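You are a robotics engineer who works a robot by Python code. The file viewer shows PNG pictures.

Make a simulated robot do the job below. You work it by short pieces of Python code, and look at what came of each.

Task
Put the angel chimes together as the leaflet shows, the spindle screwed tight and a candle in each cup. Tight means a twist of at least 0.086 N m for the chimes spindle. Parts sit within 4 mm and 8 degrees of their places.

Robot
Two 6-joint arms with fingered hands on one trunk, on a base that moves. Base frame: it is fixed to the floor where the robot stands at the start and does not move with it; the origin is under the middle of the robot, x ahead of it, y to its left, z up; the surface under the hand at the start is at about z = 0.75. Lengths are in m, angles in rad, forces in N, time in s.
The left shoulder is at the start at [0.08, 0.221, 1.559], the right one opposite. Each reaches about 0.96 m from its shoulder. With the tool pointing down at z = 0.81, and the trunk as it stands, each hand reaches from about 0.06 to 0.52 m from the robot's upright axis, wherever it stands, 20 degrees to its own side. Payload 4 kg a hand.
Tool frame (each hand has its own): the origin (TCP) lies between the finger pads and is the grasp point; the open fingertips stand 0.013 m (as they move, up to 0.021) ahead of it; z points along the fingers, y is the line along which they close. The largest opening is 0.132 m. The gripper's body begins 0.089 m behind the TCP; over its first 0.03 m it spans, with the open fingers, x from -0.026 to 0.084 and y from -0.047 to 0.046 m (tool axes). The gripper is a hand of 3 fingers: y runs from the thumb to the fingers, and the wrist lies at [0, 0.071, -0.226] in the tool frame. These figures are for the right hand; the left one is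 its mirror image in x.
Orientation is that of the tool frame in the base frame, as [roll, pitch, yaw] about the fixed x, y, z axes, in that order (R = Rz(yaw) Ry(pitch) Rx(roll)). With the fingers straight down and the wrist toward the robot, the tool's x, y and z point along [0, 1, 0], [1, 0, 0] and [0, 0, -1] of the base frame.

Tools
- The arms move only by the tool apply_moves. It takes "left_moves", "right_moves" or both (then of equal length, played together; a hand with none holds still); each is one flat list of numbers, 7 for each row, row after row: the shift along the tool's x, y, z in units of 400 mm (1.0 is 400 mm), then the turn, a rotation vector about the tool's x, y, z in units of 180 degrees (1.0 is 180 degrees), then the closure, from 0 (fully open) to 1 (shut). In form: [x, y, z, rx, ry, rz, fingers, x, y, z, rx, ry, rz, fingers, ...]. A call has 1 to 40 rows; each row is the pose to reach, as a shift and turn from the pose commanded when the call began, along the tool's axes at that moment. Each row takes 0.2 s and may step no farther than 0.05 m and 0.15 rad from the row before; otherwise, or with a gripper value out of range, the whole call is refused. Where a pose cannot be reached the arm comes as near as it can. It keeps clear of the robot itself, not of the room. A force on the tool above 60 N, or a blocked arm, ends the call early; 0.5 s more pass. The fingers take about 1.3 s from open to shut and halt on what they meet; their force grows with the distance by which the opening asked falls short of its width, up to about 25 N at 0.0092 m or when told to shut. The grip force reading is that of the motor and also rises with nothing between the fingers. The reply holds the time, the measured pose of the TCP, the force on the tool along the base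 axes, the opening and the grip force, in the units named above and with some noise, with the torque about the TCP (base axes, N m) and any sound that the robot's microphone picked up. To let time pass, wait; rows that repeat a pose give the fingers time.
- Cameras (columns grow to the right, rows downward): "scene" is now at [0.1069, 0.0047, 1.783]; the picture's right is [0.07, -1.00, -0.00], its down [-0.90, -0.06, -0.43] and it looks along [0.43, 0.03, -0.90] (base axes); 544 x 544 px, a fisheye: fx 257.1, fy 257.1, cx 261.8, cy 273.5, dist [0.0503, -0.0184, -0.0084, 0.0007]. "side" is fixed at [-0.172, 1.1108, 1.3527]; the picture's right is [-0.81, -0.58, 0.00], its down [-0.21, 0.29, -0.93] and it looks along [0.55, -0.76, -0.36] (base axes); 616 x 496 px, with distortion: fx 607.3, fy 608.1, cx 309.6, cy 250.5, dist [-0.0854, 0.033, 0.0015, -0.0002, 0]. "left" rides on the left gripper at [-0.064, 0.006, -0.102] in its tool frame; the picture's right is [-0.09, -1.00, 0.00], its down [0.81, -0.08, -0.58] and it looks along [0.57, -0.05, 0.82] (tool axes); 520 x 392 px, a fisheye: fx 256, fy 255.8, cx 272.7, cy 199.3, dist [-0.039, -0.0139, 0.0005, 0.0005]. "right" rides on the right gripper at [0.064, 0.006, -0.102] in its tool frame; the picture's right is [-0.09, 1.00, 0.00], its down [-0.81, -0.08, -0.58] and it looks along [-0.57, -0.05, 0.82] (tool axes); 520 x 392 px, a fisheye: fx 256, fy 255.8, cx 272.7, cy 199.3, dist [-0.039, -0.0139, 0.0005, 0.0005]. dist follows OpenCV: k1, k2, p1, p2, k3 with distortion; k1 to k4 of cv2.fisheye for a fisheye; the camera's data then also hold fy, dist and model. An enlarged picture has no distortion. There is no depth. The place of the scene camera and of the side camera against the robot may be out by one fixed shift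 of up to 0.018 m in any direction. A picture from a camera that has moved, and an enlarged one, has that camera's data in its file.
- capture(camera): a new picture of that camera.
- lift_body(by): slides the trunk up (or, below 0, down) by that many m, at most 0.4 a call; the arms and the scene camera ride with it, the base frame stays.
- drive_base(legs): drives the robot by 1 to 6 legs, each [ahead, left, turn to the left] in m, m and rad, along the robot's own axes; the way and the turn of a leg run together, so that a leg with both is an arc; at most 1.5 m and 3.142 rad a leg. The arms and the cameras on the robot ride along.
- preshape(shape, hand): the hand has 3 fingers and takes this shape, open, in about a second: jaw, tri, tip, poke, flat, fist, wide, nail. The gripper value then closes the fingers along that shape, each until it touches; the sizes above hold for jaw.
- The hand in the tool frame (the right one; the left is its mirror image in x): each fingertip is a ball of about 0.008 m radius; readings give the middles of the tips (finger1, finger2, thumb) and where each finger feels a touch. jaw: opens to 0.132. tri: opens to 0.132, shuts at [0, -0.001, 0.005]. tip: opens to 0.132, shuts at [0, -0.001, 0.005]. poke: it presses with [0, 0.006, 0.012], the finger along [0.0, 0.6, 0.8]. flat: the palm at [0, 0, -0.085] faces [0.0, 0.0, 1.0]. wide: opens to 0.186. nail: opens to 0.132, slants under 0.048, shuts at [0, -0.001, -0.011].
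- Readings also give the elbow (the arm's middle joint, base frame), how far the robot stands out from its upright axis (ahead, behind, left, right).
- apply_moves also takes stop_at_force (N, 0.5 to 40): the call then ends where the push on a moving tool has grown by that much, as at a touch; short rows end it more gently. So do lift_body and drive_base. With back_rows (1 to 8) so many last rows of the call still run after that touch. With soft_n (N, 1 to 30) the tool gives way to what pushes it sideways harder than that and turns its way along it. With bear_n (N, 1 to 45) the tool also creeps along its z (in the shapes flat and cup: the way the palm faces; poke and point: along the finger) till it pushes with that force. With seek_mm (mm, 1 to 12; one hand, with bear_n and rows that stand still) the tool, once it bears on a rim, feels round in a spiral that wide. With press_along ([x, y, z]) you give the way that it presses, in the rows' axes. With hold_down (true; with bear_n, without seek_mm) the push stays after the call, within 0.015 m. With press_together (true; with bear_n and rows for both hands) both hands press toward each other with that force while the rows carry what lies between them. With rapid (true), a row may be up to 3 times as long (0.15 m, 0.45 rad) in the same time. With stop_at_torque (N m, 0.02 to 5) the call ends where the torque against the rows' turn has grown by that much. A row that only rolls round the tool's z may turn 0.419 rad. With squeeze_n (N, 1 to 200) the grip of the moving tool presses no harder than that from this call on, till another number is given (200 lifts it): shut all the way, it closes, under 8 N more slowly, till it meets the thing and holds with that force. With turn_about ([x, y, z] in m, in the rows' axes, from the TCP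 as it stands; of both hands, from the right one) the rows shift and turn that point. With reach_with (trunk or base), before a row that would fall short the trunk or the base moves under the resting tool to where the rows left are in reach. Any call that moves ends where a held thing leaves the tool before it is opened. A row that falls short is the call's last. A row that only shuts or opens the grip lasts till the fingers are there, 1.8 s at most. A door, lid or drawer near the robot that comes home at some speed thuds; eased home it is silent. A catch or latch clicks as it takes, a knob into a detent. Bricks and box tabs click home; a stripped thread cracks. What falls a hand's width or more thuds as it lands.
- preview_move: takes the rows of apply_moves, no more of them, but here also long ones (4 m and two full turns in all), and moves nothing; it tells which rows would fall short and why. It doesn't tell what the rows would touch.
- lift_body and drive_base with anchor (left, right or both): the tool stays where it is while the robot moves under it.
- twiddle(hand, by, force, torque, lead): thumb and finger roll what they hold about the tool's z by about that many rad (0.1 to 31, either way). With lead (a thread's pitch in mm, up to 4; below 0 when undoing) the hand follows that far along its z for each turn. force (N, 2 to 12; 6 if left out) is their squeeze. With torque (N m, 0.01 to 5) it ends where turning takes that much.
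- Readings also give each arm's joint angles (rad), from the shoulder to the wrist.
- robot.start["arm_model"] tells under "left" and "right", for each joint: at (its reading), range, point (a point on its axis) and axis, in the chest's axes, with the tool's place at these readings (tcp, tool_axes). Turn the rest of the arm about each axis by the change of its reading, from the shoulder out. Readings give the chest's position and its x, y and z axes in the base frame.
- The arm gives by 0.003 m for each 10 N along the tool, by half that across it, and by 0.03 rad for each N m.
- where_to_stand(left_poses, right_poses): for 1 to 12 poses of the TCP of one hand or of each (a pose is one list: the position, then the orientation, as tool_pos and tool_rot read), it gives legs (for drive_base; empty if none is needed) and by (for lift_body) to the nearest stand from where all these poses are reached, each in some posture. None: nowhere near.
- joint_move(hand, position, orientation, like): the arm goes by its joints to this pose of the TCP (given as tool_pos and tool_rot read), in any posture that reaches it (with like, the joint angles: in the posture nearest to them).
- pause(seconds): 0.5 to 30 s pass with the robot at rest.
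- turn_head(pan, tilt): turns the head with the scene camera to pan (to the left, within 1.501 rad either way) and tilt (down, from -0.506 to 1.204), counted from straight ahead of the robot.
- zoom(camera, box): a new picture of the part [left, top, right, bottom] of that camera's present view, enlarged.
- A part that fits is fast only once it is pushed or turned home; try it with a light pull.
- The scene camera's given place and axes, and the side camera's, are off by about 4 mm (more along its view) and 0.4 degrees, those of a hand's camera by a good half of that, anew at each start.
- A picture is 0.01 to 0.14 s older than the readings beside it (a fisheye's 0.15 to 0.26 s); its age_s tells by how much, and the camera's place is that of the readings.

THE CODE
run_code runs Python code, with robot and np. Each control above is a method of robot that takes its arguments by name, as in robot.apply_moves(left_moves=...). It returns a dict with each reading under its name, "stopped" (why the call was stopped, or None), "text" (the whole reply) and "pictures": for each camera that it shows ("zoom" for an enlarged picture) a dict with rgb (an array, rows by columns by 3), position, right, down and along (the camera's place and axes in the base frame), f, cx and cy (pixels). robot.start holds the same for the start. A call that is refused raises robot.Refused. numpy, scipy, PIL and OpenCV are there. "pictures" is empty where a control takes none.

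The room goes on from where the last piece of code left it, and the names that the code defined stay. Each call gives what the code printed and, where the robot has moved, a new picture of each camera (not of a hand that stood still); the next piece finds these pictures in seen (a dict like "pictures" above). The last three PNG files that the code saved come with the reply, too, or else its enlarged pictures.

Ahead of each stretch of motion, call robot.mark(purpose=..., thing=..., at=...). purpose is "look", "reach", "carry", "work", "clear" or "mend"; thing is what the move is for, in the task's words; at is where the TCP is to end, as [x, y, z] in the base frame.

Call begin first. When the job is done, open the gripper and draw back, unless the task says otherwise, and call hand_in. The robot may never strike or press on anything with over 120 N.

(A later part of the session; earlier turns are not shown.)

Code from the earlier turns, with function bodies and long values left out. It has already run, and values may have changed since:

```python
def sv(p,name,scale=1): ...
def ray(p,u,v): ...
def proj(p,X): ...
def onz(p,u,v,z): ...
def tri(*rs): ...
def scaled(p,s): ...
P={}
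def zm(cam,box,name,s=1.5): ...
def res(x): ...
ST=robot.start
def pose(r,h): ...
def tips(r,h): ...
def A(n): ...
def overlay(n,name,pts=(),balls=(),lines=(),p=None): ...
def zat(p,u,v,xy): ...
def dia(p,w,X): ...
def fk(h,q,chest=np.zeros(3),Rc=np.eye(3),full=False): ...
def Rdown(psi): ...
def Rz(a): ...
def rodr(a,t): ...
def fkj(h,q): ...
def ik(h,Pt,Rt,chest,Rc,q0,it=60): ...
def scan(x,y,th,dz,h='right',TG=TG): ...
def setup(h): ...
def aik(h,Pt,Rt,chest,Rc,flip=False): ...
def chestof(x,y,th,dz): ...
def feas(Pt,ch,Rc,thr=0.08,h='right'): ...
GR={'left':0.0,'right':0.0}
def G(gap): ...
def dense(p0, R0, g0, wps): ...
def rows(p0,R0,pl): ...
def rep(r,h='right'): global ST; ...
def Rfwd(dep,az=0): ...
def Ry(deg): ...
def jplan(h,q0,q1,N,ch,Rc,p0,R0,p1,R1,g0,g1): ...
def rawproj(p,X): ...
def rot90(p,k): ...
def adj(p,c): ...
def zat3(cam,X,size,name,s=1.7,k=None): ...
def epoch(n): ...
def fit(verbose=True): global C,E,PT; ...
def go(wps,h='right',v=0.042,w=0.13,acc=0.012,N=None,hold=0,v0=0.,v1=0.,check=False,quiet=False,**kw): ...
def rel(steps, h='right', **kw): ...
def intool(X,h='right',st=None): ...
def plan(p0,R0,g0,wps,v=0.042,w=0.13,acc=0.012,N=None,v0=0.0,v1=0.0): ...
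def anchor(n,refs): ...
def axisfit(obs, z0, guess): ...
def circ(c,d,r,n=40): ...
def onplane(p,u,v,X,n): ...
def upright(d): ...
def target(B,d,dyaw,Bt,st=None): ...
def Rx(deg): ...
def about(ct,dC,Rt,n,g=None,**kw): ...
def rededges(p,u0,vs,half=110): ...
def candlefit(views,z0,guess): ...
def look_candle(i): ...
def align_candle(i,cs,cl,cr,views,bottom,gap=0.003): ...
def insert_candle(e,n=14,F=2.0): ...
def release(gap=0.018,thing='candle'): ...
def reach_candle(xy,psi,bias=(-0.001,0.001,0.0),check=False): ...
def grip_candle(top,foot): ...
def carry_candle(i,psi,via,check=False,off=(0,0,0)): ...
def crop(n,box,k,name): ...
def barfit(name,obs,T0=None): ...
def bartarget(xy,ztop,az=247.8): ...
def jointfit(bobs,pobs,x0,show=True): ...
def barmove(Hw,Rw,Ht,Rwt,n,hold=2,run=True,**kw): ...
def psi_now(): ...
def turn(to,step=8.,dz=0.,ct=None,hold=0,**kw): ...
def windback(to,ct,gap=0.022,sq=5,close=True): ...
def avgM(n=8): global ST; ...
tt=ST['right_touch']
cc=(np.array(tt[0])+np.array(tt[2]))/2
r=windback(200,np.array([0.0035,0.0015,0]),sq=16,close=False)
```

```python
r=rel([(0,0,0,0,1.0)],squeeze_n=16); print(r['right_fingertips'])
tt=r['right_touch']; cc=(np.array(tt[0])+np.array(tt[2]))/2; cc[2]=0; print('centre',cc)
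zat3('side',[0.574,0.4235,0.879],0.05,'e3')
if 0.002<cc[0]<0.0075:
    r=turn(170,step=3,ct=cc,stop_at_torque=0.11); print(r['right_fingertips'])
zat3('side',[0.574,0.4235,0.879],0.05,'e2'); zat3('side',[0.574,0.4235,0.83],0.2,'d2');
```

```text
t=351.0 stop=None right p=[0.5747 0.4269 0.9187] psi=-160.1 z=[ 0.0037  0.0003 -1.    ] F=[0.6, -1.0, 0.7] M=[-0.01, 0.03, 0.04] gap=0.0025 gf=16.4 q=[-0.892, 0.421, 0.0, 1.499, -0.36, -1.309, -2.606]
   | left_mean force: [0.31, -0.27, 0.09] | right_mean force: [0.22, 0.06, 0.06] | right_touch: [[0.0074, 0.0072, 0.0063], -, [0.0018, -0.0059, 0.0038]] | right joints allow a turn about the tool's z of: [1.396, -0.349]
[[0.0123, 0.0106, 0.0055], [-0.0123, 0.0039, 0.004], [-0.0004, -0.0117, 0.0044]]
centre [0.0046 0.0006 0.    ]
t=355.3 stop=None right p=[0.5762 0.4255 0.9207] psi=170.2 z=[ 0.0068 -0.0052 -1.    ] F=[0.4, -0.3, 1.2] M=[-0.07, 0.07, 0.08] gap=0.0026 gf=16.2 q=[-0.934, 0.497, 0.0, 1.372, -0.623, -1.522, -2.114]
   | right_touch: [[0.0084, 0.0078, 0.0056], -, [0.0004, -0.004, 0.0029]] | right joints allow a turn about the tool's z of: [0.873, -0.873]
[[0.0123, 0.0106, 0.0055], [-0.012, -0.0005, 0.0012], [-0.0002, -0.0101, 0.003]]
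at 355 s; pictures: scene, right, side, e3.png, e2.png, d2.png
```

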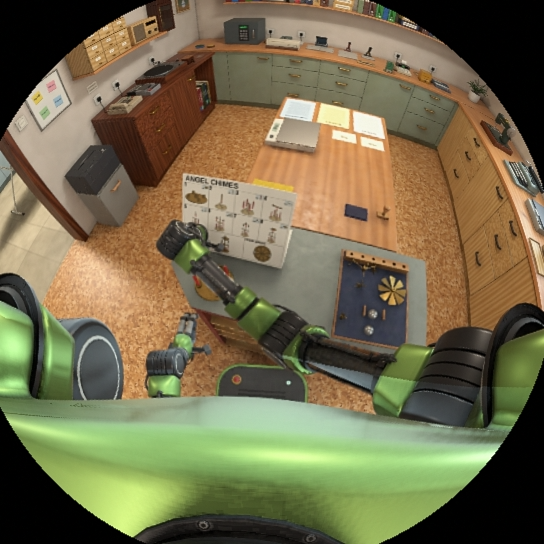

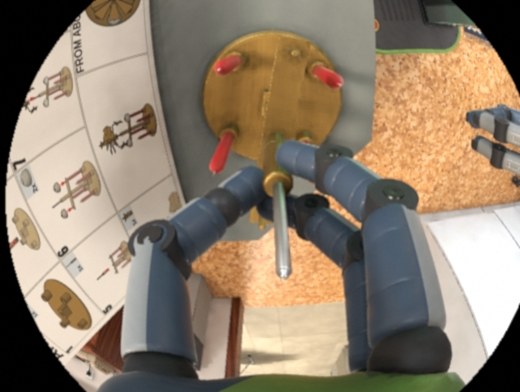

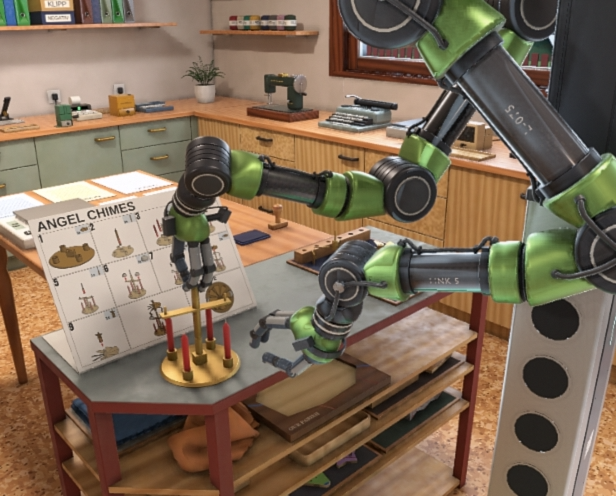

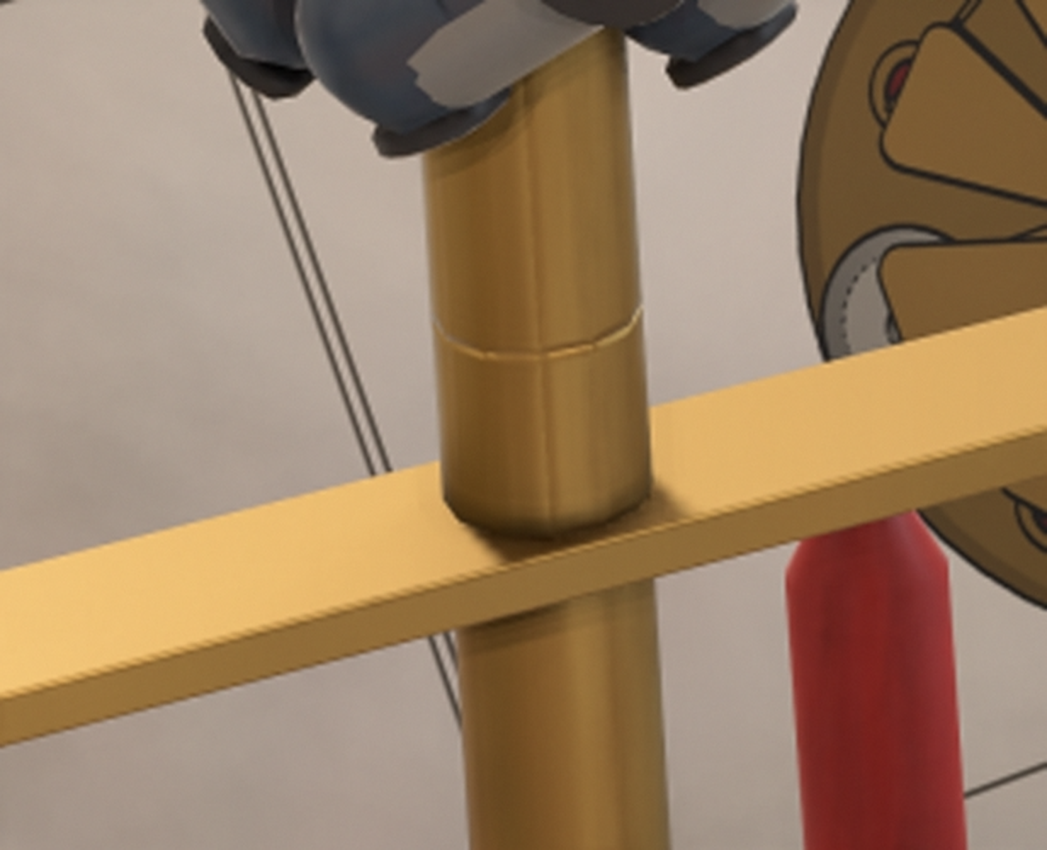

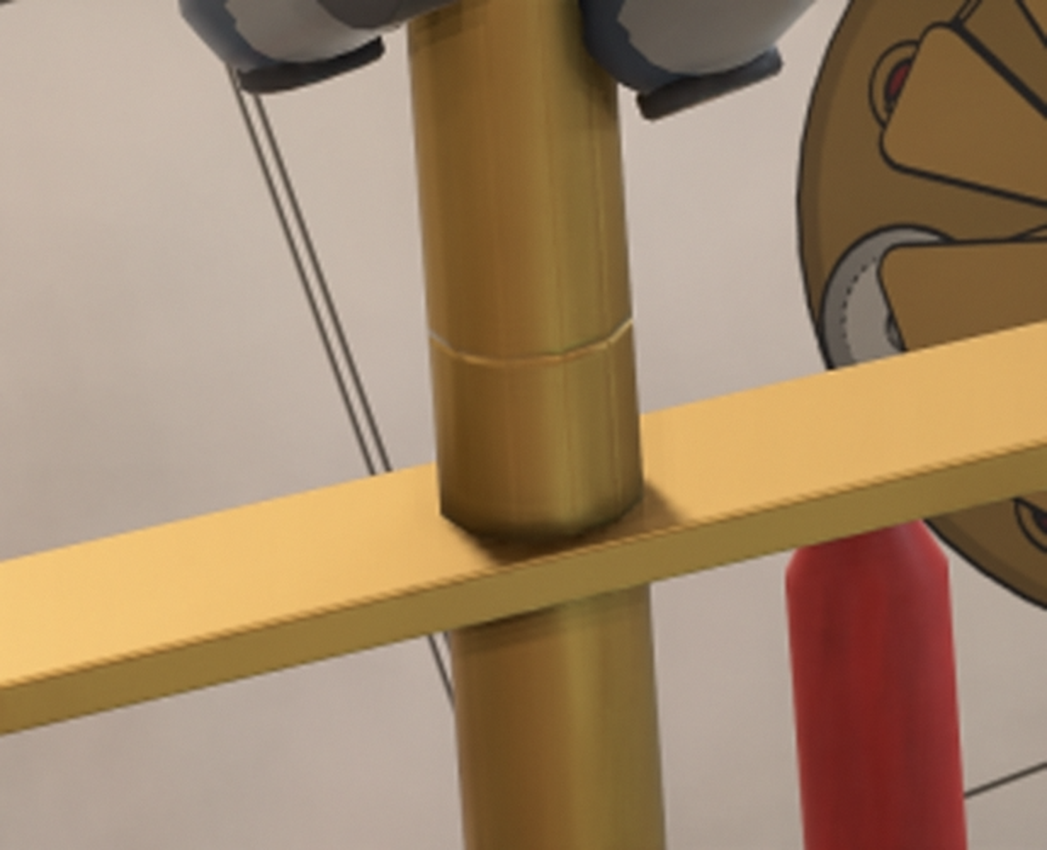

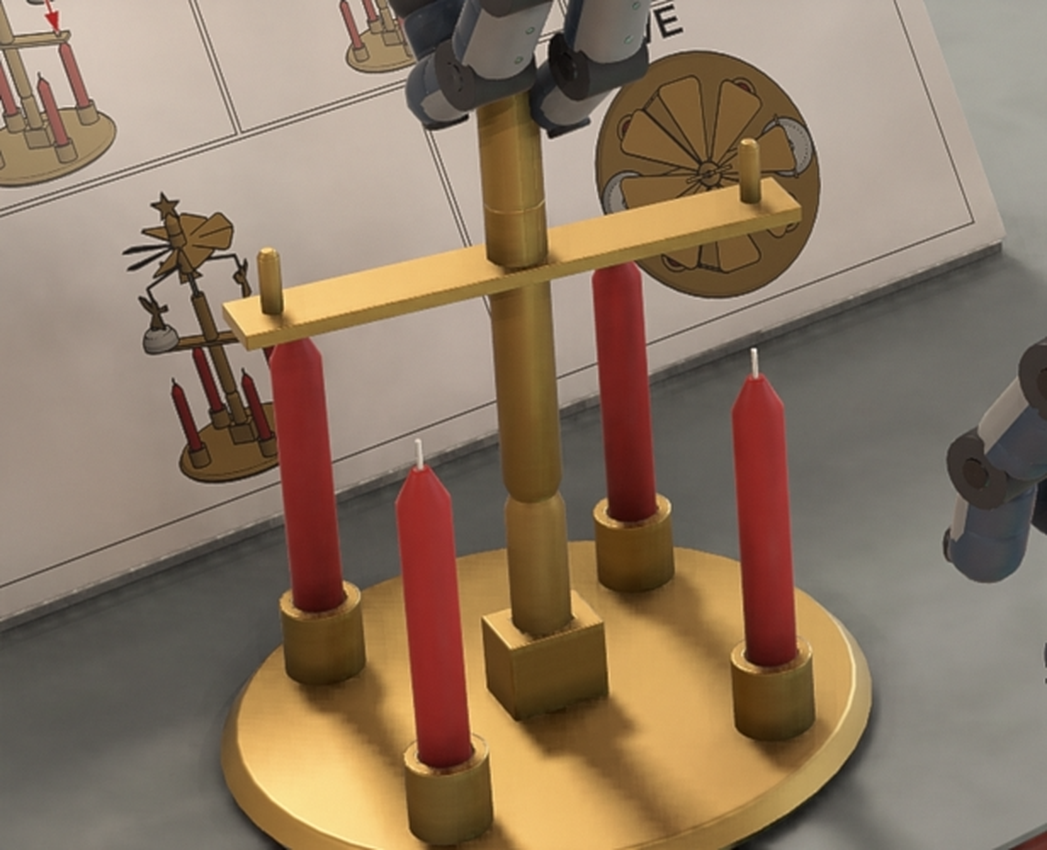

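```python
m3=avgM(8); print(ST['right_fingertips'],ST['right_touch'],ST['right_gripper_force'])
```

```text
M [-0.0537  0.0625  0.075 ] +- [0.0035 0.0066 0.0066] F [ 0.1375 -0.475   1.9625] Mz [0.1  0.06 0.06 0.06 0.08 0.05 0.09 0.1 ]
[[0.0119, 0.0102, 0.0064], [-0.012, -0.0005, 0.0012], [-0.0002, -0.0101, 0.003]] [[0.0072, 0.0069, 0.0062], None, [0.0009, -0.0052, 0.0023]] 15.9
at 359 s; pictures: scene, side
```

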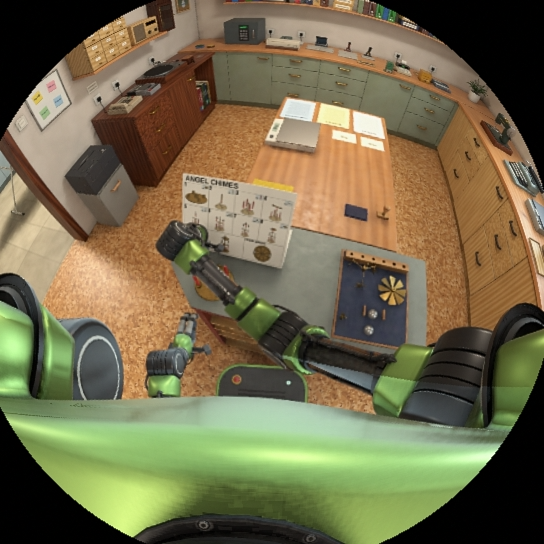

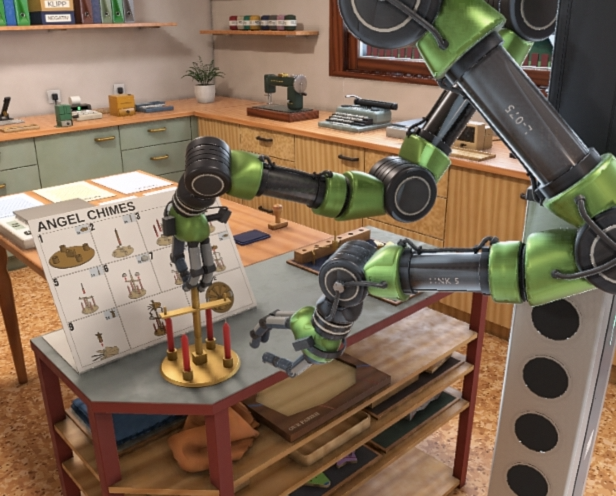

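```python
tt=ST['right_touch']; cc=(np.array(tt[0])+np.array(tt[2]))/2; cc[2]=0
r=turn(150,step=2,ct=cc,stop_at_torque=0.045); print(r['right_fingertips'])
m4=avgM(8); print(ST['right_fingertips'],ST['right_touch'],ST['right_gripper_force'])
zat3('side',[0.574,0.4235,0.879],0.05,'e2'); zat3('side',[0.574,0.4235,0.83],0.2,'d2');
```

```text
t=362.6 stop=None right p=[0.576  0.4246 0.9202] psi=150.3 z=[ 0.003 -0.004 -1.   ] F=[0.5, -1.0, 2.3] M=[-0.05, 0.02, 0.11] gap=0.0022 gf=16.1 q=[-0.944, 0.567, 0.0, 1.258, -0.707, -1.702, -1.812]
   | right_touch: [[0.0081, 0.0061, 0.0057], [-0.0061, 0.0015, -0.0007], [-0.0007, -0.0051, 0.0041]] | right joints allow a turn about the tool's z of: [0.524, -1.222]
[[0.0125, 0.0088, 0.0064], [-0.0122, -0.0014, 0.001], [-0.0002, -0.0114, 0.0039]]
M [-0.0563  0.0275  0.0575] +- [0.0075 0.0055 0.0055] F [ 0.475 -0.725  1.525] Mz [0.08 0.05 0.06 0.08 0.05 0.06 0.05 0.03]
[[0.0122, 0.008, 0.0053], [-0.0116, -0.002, 0.0002], [-0.0002, -0.0114, 0.0039]] [[0.0073, 0.0065, 0.0053], [-0.0056, 0.0008, -0.0016], [0.0006, -0.0049, 0.0045]] 15.5
at 367 s; pictures: scene, right, side, e2.png, d2.png
```

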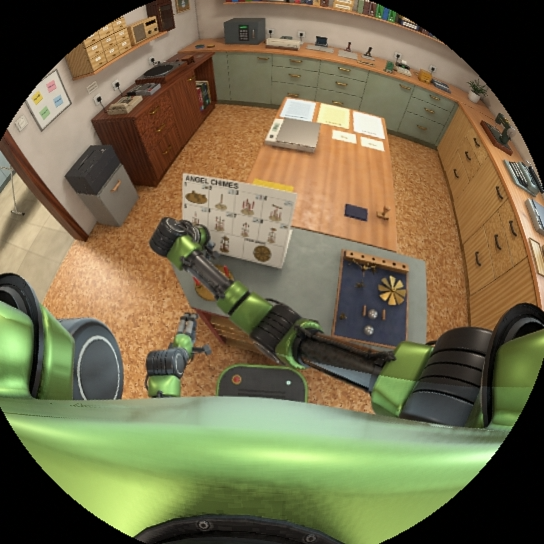

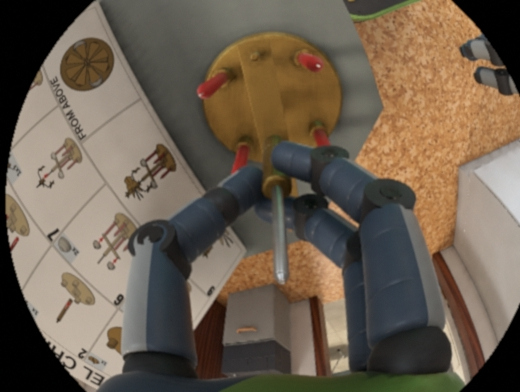

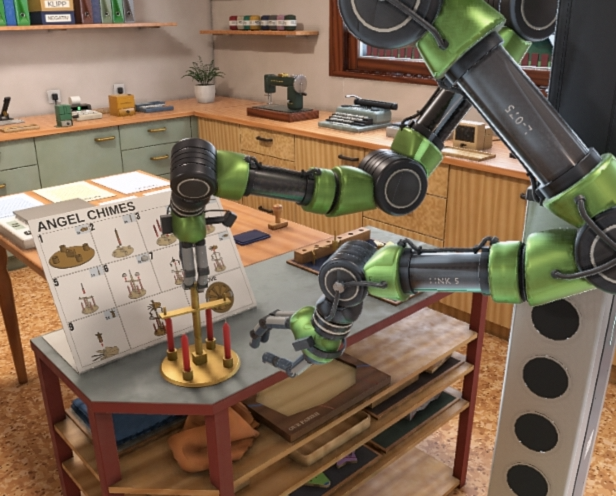

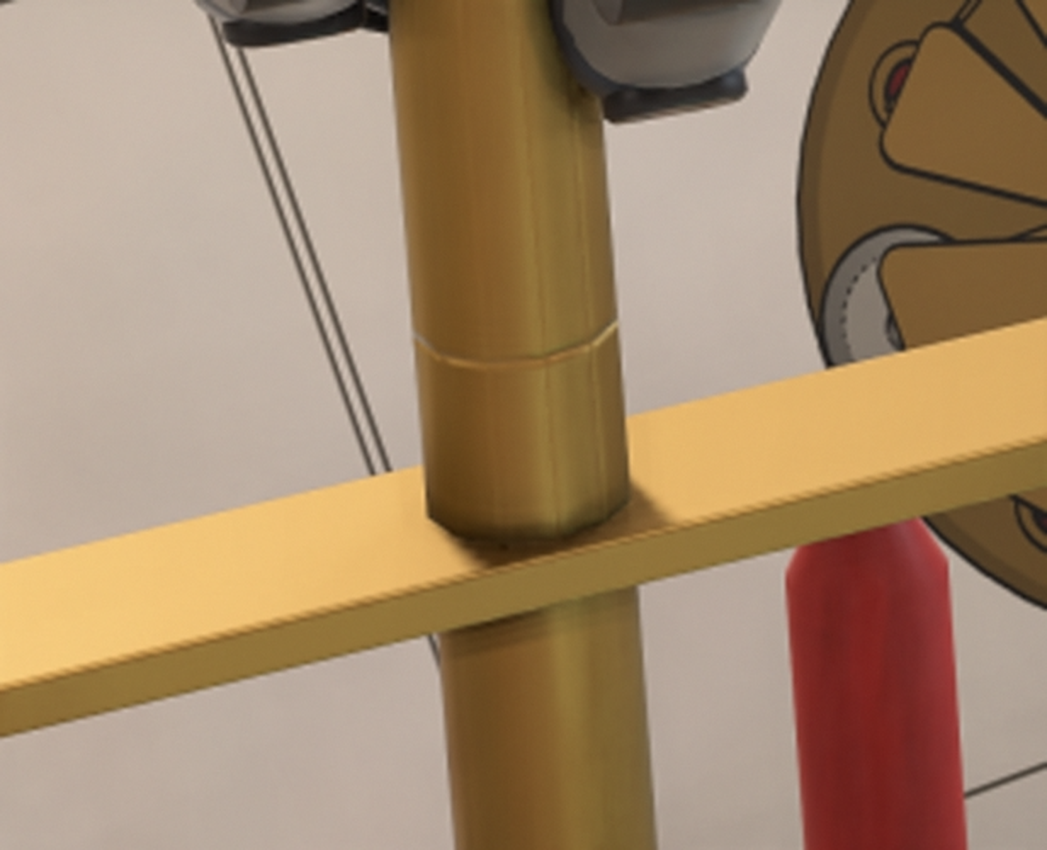

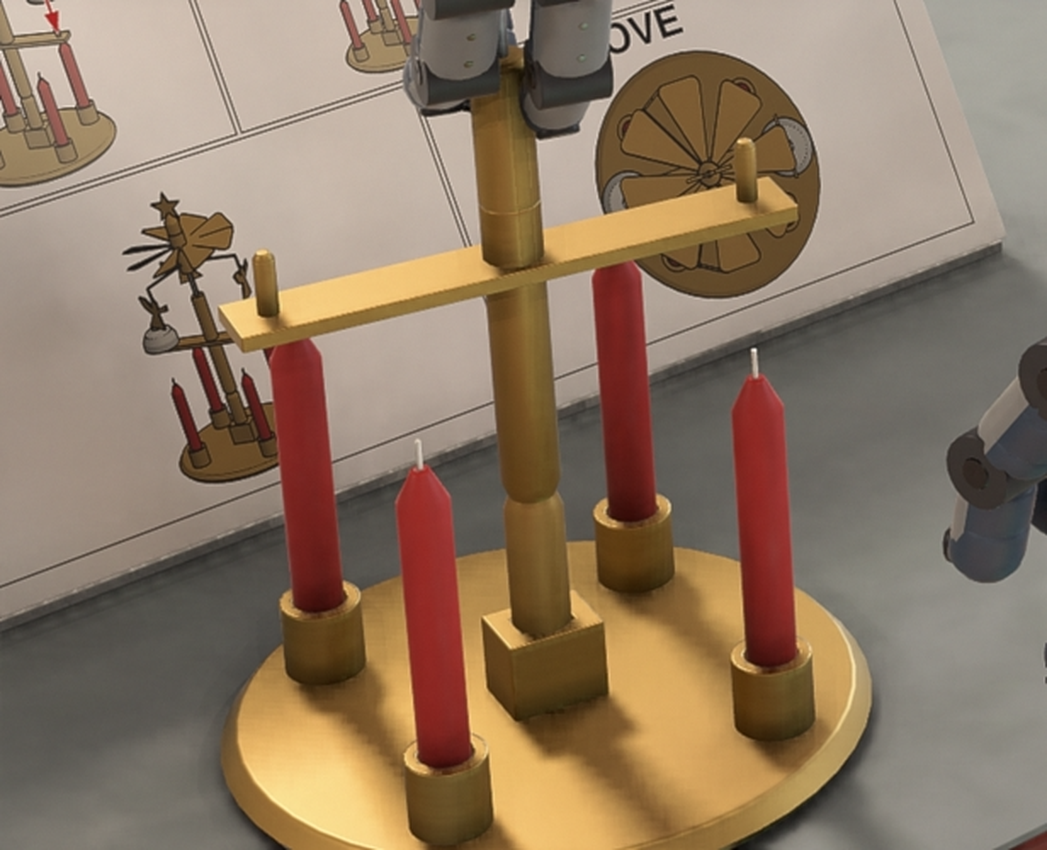

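```python
p0,R0=pose(ST,'right'); ct=np.array([0.001,0.003,0]); C0=p0+R0@ct; pl=[]
for t in np.arange(1,6)/5:
    R=Rz(np.radians(-10*t))@R0; pl.append((C0+R0@np.array([0,0.003,0])*t-R@ct,R,1.0))
pl+=[pl[-1]]*2
r=robot.apply_moves(right_moves=rows(p0,R0,pl),squeeze_n=2,stop_at_force=3); rep(r); print(r['right_fingertips'])
zat3('side',[0.574,0.4235,0.879],0.05,'e2'); zat3('left',[0.574,0.4235,0.897],0.05,'c2'); zat3('right',[0.574,0.4235,0.92],0.10,'s1');
```

```text
t=368.3 stop=None right p=[0.5762 0.4268 0.9185] psi=140.1 z=[-0.0005 -0.0061 -1.    ] F=[0.6, -0.9, 2.3] M=[-0.08, 0.06, 0.03] gap=0.0022 gf=2.2 q=[-0.948, 0.613, 0.0, 1.182, -0.721, -1.796, -1.66]
   | left_mean force: [-0.07, -0.05, -0.01] | right_mean force: [0.16, -0.65, 3.27] | right_touch: [[0.0067, 0.0059, 0.0065], [-0.0062, 0.0031, -0.0006], [0.0017, -0.003, 0.004]] | right joints allow a turn about the tool's z of: [0.349, -1.396]
[[0.0131, 0.0098, 0.006], [-0.0118, 0.001, 0.0017], [0.0003, -0.0122, 0.0045]]
at 368 s; pictures: scene, right, side, e2.png, c2.png, s1.png
```

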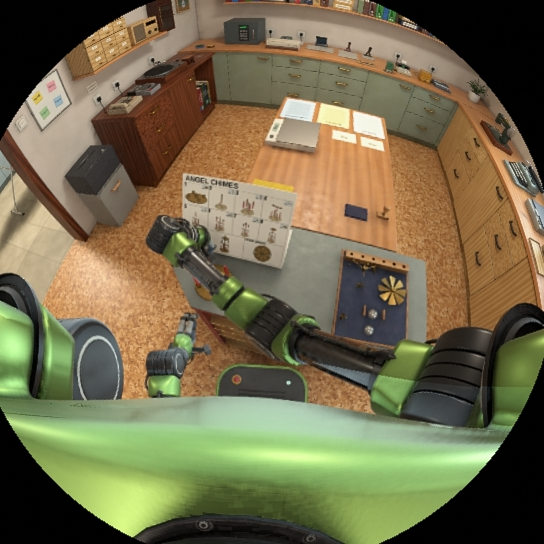

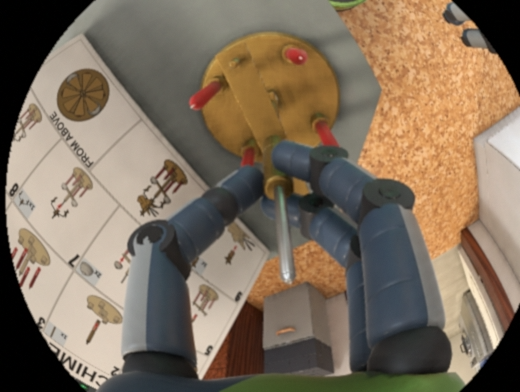

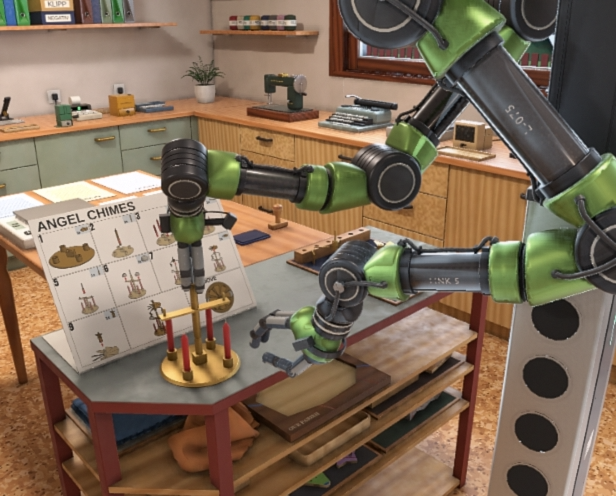

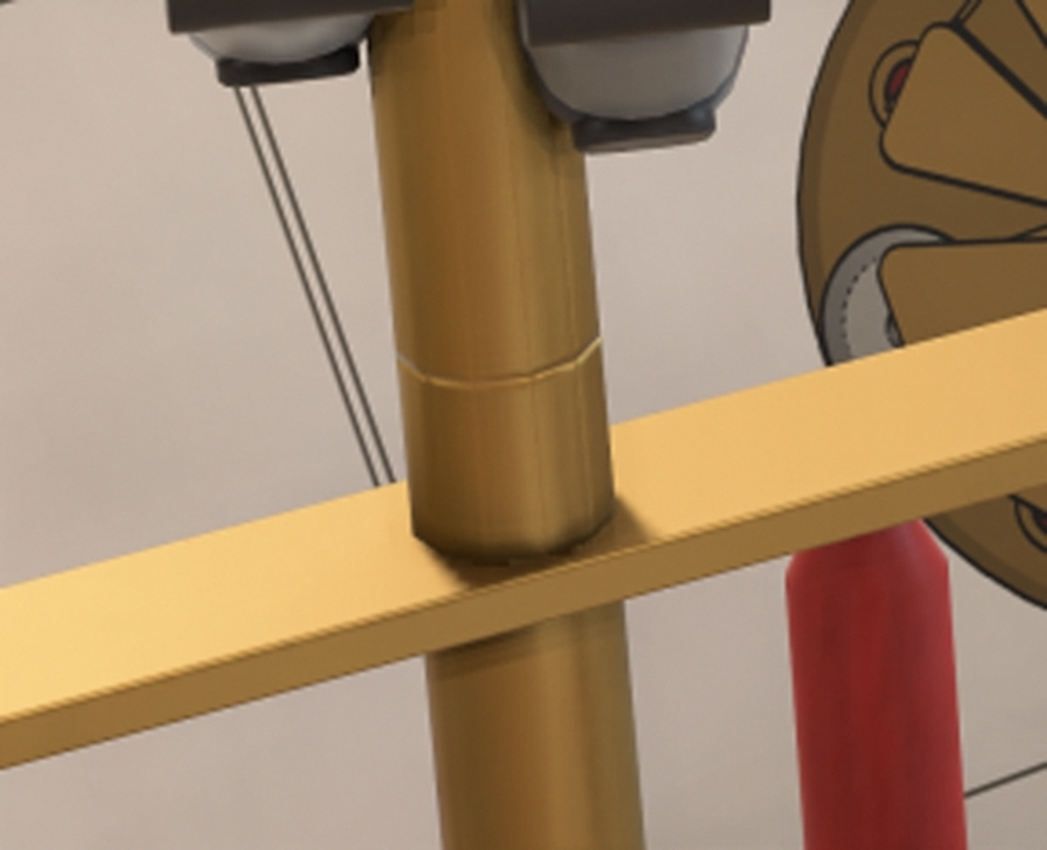

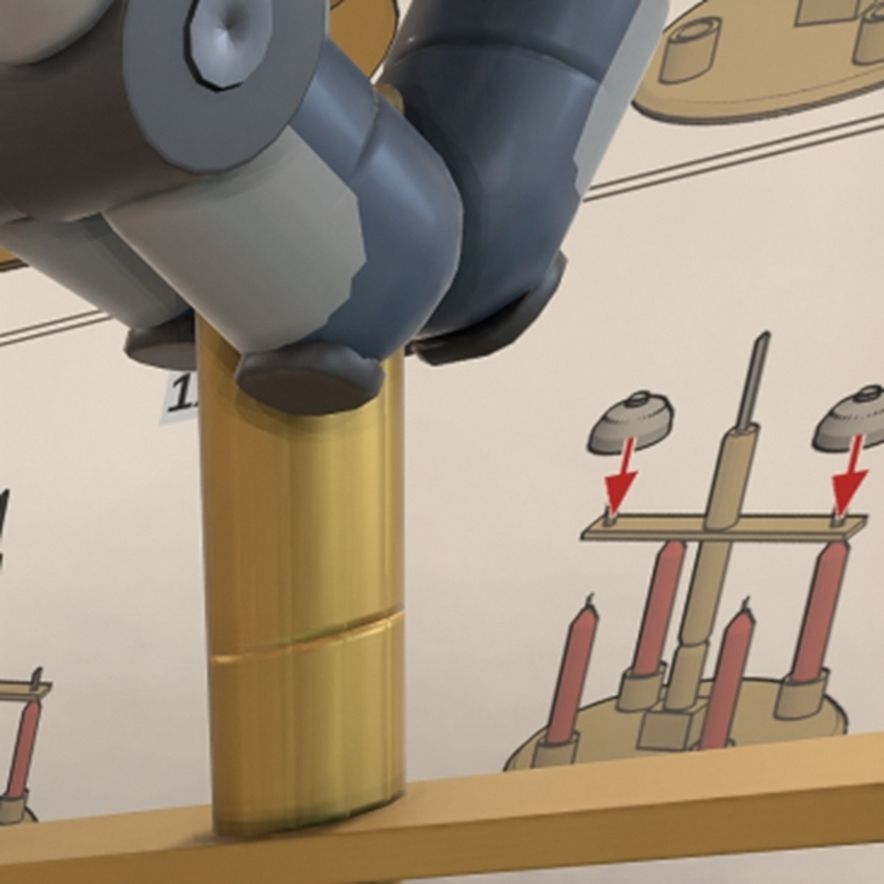

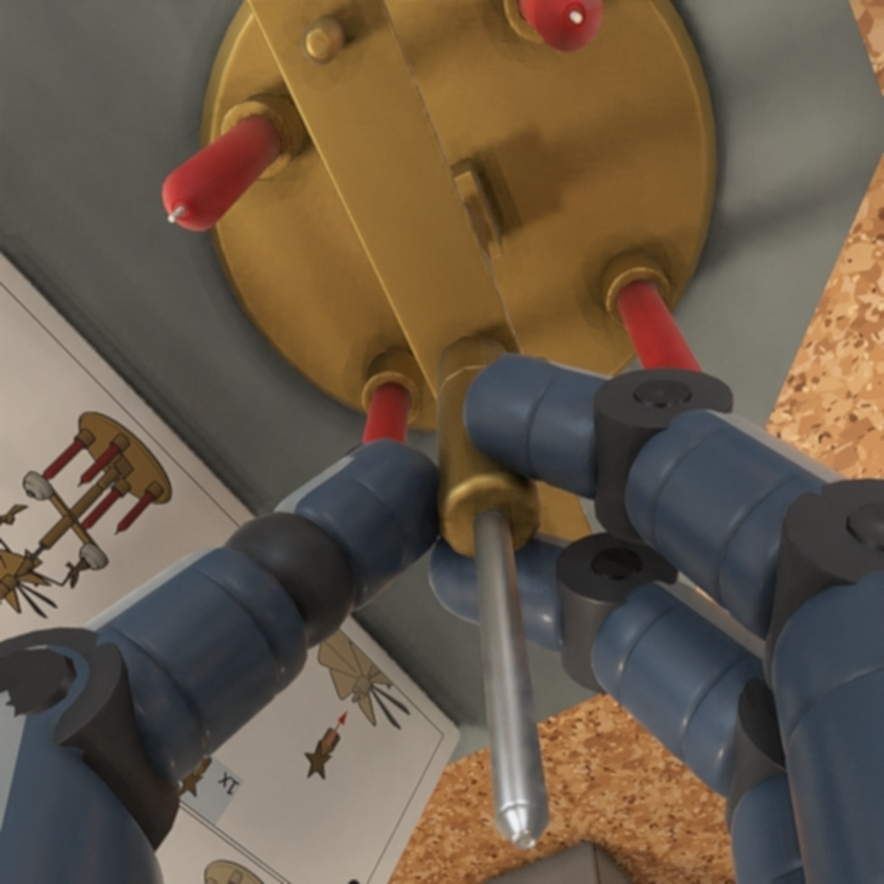

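```python
p0,R0=pose(ST,'right'); ct=np.array([0.001,0.003,0]); C0=p0+R0@ct; pl=[]
for t,g in zip(np.arange(1,6)/5,[1.0,G(0.007),G(0.007),G(0.007),G(0.007)]):
    R=Rz(np.radians(-13*t))@R0; pl.append((C0-R@ct,R,g))
pl+=[pl[-1]]*2
r=robot.apply_moves(right_moves=rows(p0,R0,pl),stop_at_force=3); GR['right']=G(0.007); rep(r); print(r['right_fingertips'])
zat3('side',[0.574,0.4235,0.879],0.05,'e2'); zat3('side',[0.574,0.4235,0.83],0.2,'d2'); zat3('right',[0.574,0.4235,0.92],0.10,'s1');
```

```text
t=370.2 stop=None right p=[0.5749 0.4253 0.9187] psi=127.2 z=[ 0.0018 -0.0057 -1.    ] F=[-0.3, -0.4, -0.2] M=[0.0, -0.03, 0.0] gap=0.0084 gf=1.8 q=[-0.942, 0.653, 0.0, 1.108, -0.716, -1.909, -1.468]
   | left_mean force: [0.29, -0.17, 0.24] | right_mean force: [0.15, -0.17, 0.07] | right_touch: [[0.0046, 0.0074, 0.0044], [-0.0056, 0.0088, 0.0051], [0.0003, -0.0045, 0.0042]] | right joints allow a turn about the tool's z of: [0.175, -1.571]
[[0.0123, 0.0121, 0.0048], [-0.0119, 0.0125, 0.0055], [0.0003, -0.0122, 0.0045]]
at 370 s; pictures: scene, right, side, e2.png, d2.png, s1.png
```

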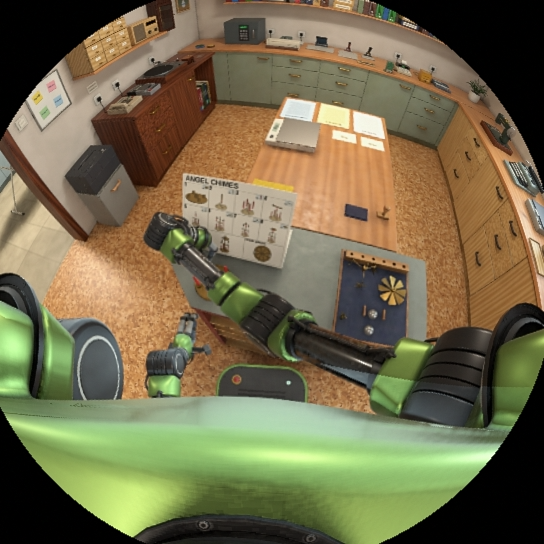

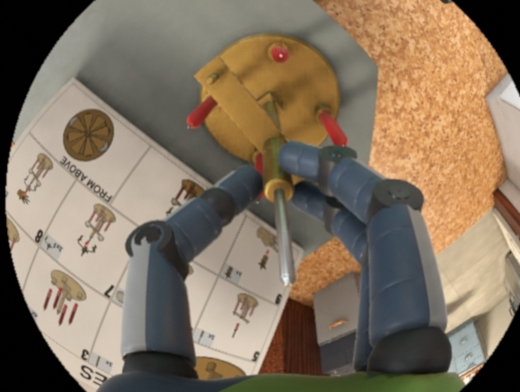

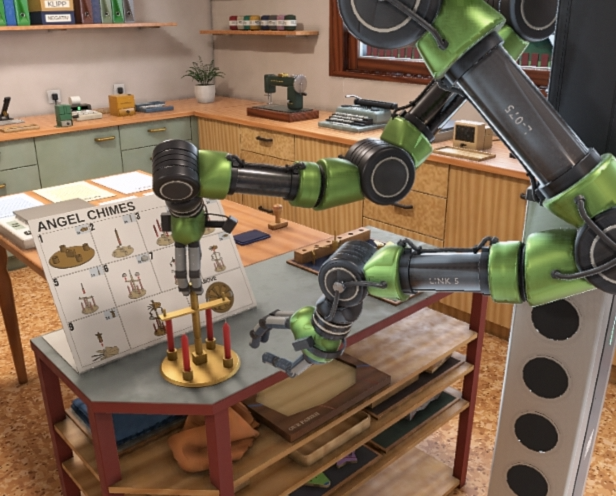

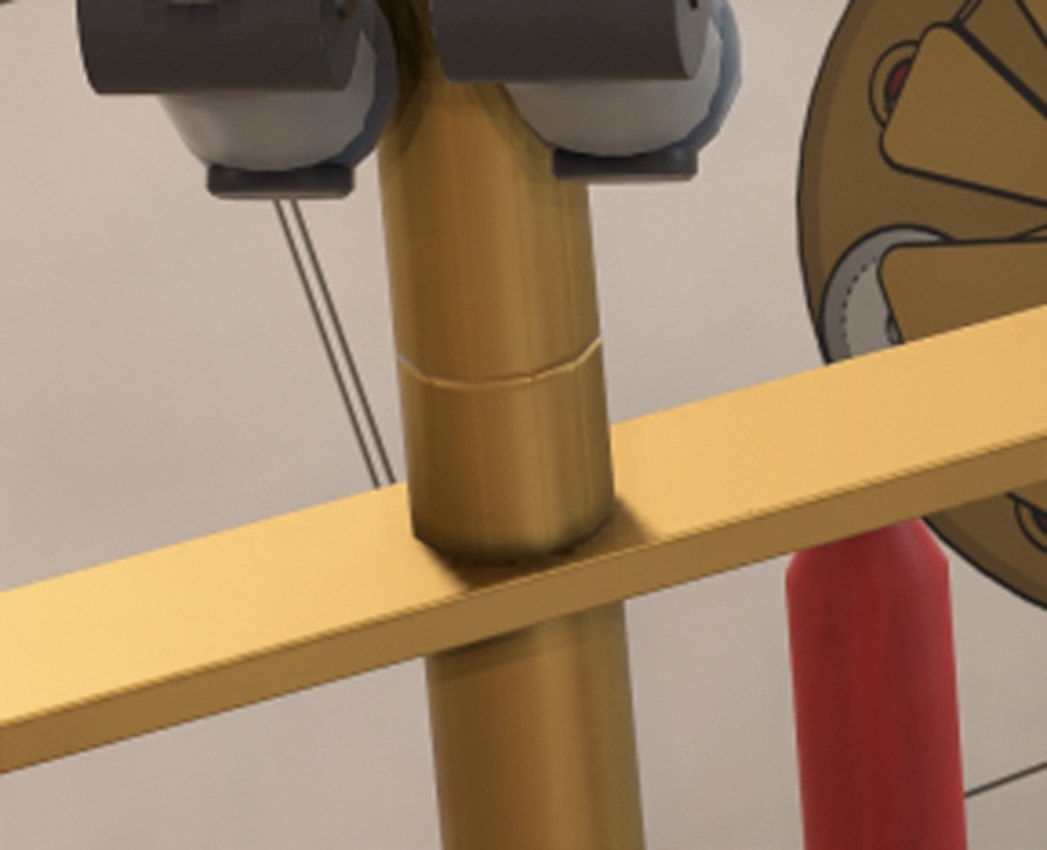

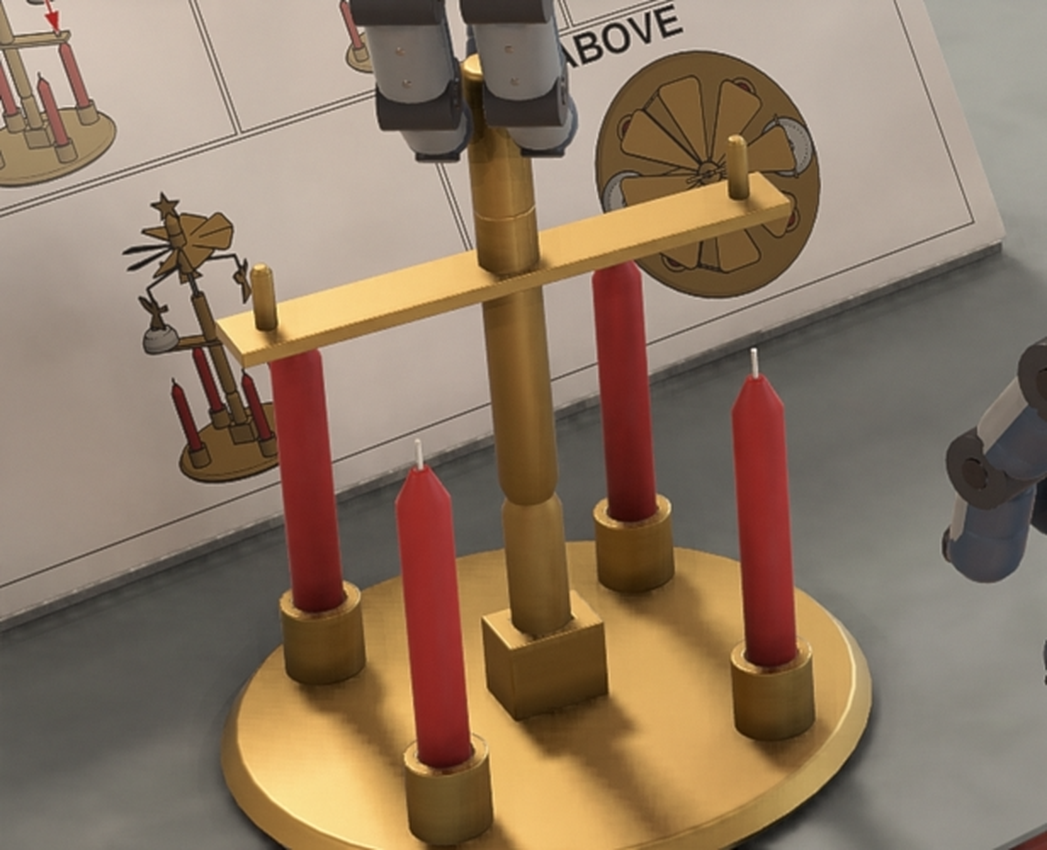

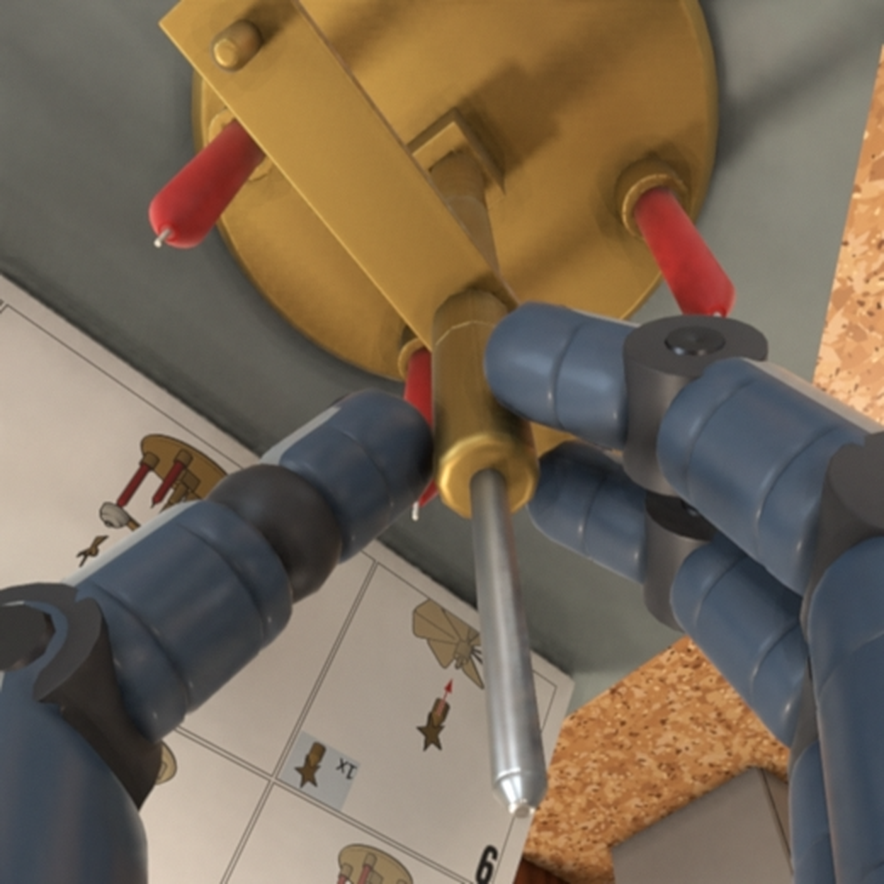

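```python
ZS=0.920
r=windback(195,np.array([0.0045,0.001,0]),sq=6)
tt=r['right_touch']; cc=(np.array(tt[0])+np.array(tt[2]))/2; cc[2]=0; print('centre',cc)
zat3('side',[0.574,0.4235,0.879],0.05,'e3'); zat3('right',[0.574,0.4235,0.92],0.10,'s1');
```

```text
t=374.9 stop=None right p=[0.5727 0.4305 0.9211] psi=-165.5 z=[-0.0003 -0.0011 -1.    ] F=[0.3, 0.0, 1.0] M=[-0.01, 0.02, 0.0] gap=0.0066 gf=6.2 q=[-0.906, 0.44, 0.0, 1.471, -0.415, -1.346, -2.51]
   | right_touch: [[0.0096, 0.0066, 0.005], -, [0.0029, -0.0056, 0.003]] | right joints allow a turn about the tool's z of: [1.396, -0.349]
[[0.0123, 0.0121, 0.0048], [-0.0117, 0.0034, 0.0041], [-0.0006, -0.0115, 0.0034]]
centre [0.0062 0.0005 0.    ]
at 375 s; pictures: scene, right, side, e3.png, s1.png
```

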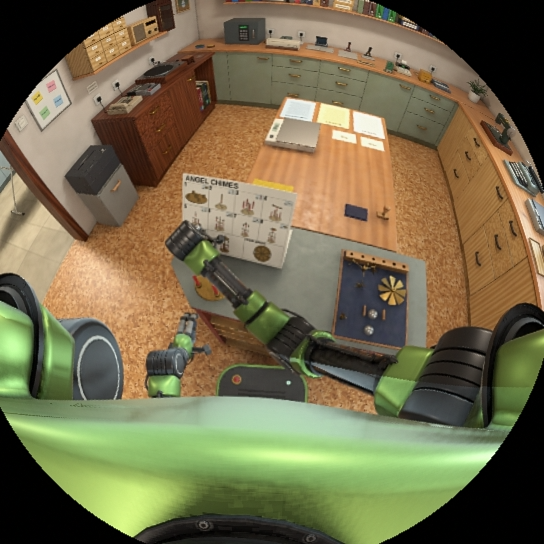

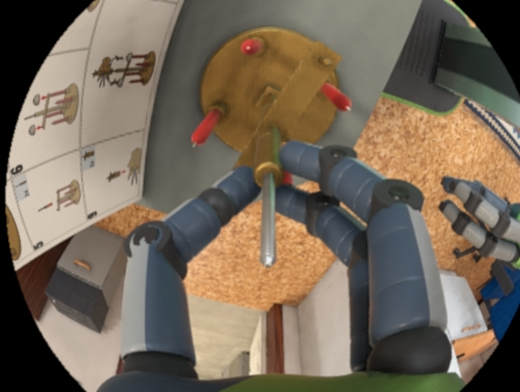

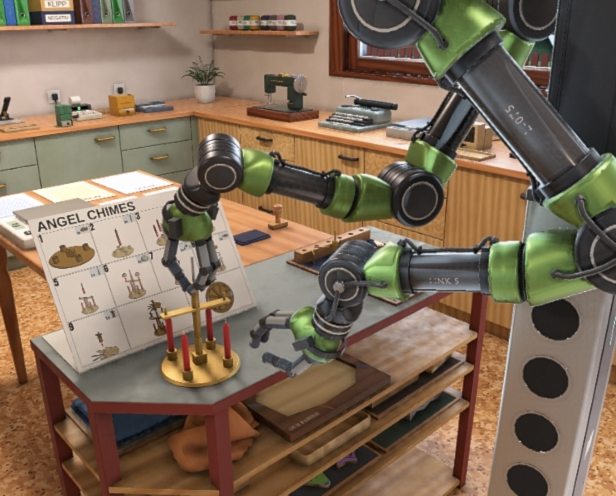

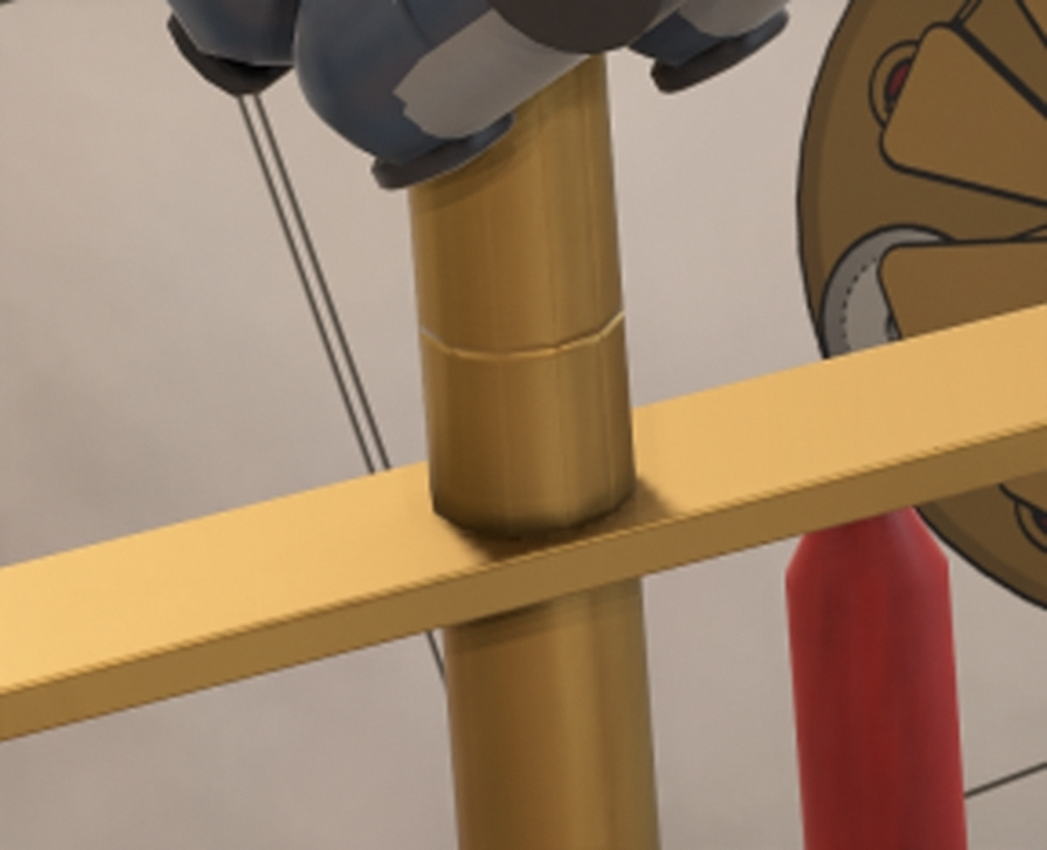

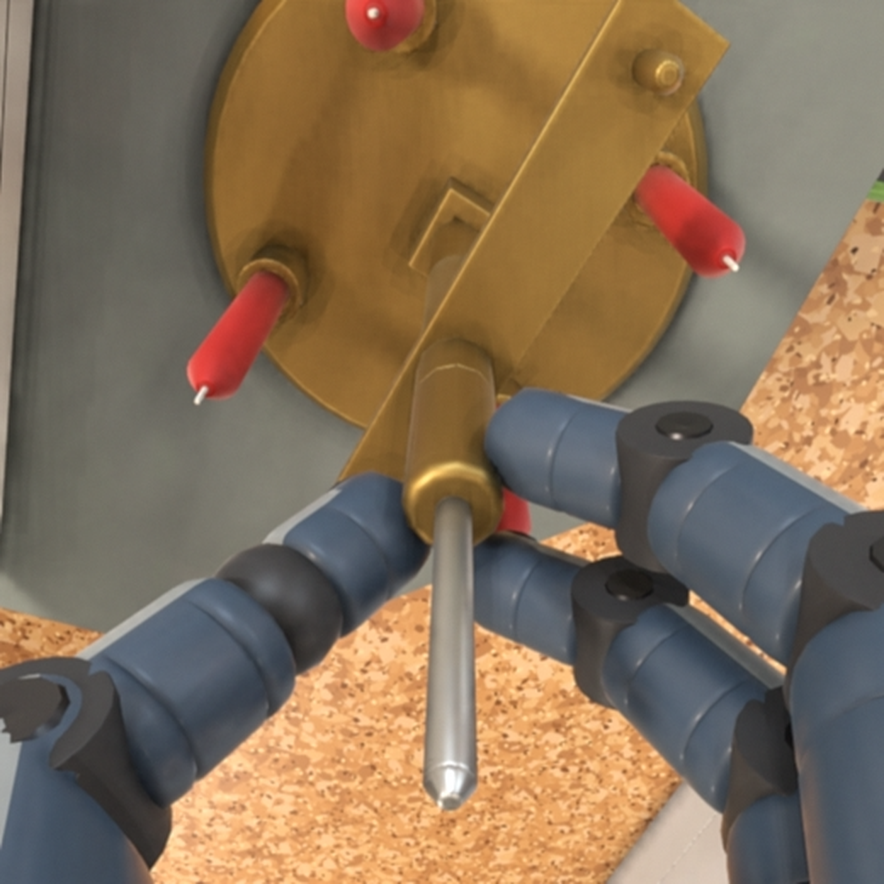

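```python
r=rel([(0,0,0,0,1.0)],squeeze_n=25); print(r['right_fingertips'])
tt=r['right_touch']; cc=(np.array(tt[0])+np.array(tt[2]))/2; cc[2]=0; print('centre',cc)
if 0.0035<cc[0]<0.008:
    r=turn(psi_now()-28,step=2.5,ct=cc,stop_at_torque=0.125); print(r['right_fingertips'])
    m5=avgM(5); print(ST['right_fingertips'],ST['right_touch'],ST['right_gripper_force'])
zat3('side',[0.574,0.4235,0.879],0.05,'e2'); zat3('side',[0.574,0.4235,0.83],0.2,'d2'); zat3('right',[0.574,0.4235,0.92],0.10,'s1');
```

```text
t=375.7 stop=None right p=[0.5726 0.4303 0.9207] psi=-165.5 z=[-0.0023 -0.0016 -1.    ] F=[0.4, -0.4, 0.2] M=[-0.04, 0.08, -0.03] gap=0.0053 gf=25.0 q=[-0.906, 0.44, 0.0, 1.47, -0.414, -1.347, -2.51]
   | left_mean force: [0.01, -0.02, 0.07] | right_mean force: [-0.36, -0.22, 0.22] | right_touch: [[0.0101, 0.0077, 0.0045], -, [0.0009, -0.005, 0.0024]] | right joints allow a turn about the tool's z of: [1.396, -0.349]
[[0.0123, 0.0121, 0.0048], [-0.0123, -0.0037, -0.0002], [0.0, -0.0101, 0.0018]]
centre [0.0055 0.0014 0.    ]
t=378.9 stop=stopped in row 10 (right hand): the torque grew by the amount asked; the commanded pose is now the measured one right p=[0.5739 0.4296 0.9196] psi=175.1 z=[-0.0078 -0.0023 -1.    ] F=[1.2, -0.1, 0.3] M=[-0.06, 0.06, 0.11] gap=0.0052 gf=25.2 q=[-0.93, 0.494, 0.0, 1.388, -0.578, -1.492, -2.189]
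   | right_touch: [[0.0096, 0.007, 0.0042], -, [0.0026, -0.0048, 0.0029]] | right joints allow a turn about the tool's z of: [1.047, -0.698] | stopped in row 10 (right hand): the torque grew by the amount asked; the commanded pose is now the measured one
[[0.0123, 0.0121, 0.0048], [-0.0123, -0.0037, -0.0002], [0.0, -0.0101, 0.0018]]
M [-0.024  0.016  0.094] +- [0.0096 0.0083 0.0073] F [ 0.88 -0.7  -0.24] Mz [0.07 0.11 0.1  0.08 0.11]
[[0.0122, 0.0111, 0.0053], [-0.0123, -0.0037, -0.0002], [0.0006, -0.01, 0.0025]] [[0.0098, 0.0066, 0.005], None, [0.0019, -0.0057, 0.0023]] 25.1
at 381 s; pictures: scene, right, side, e2.png, d2.png, s1.png
```

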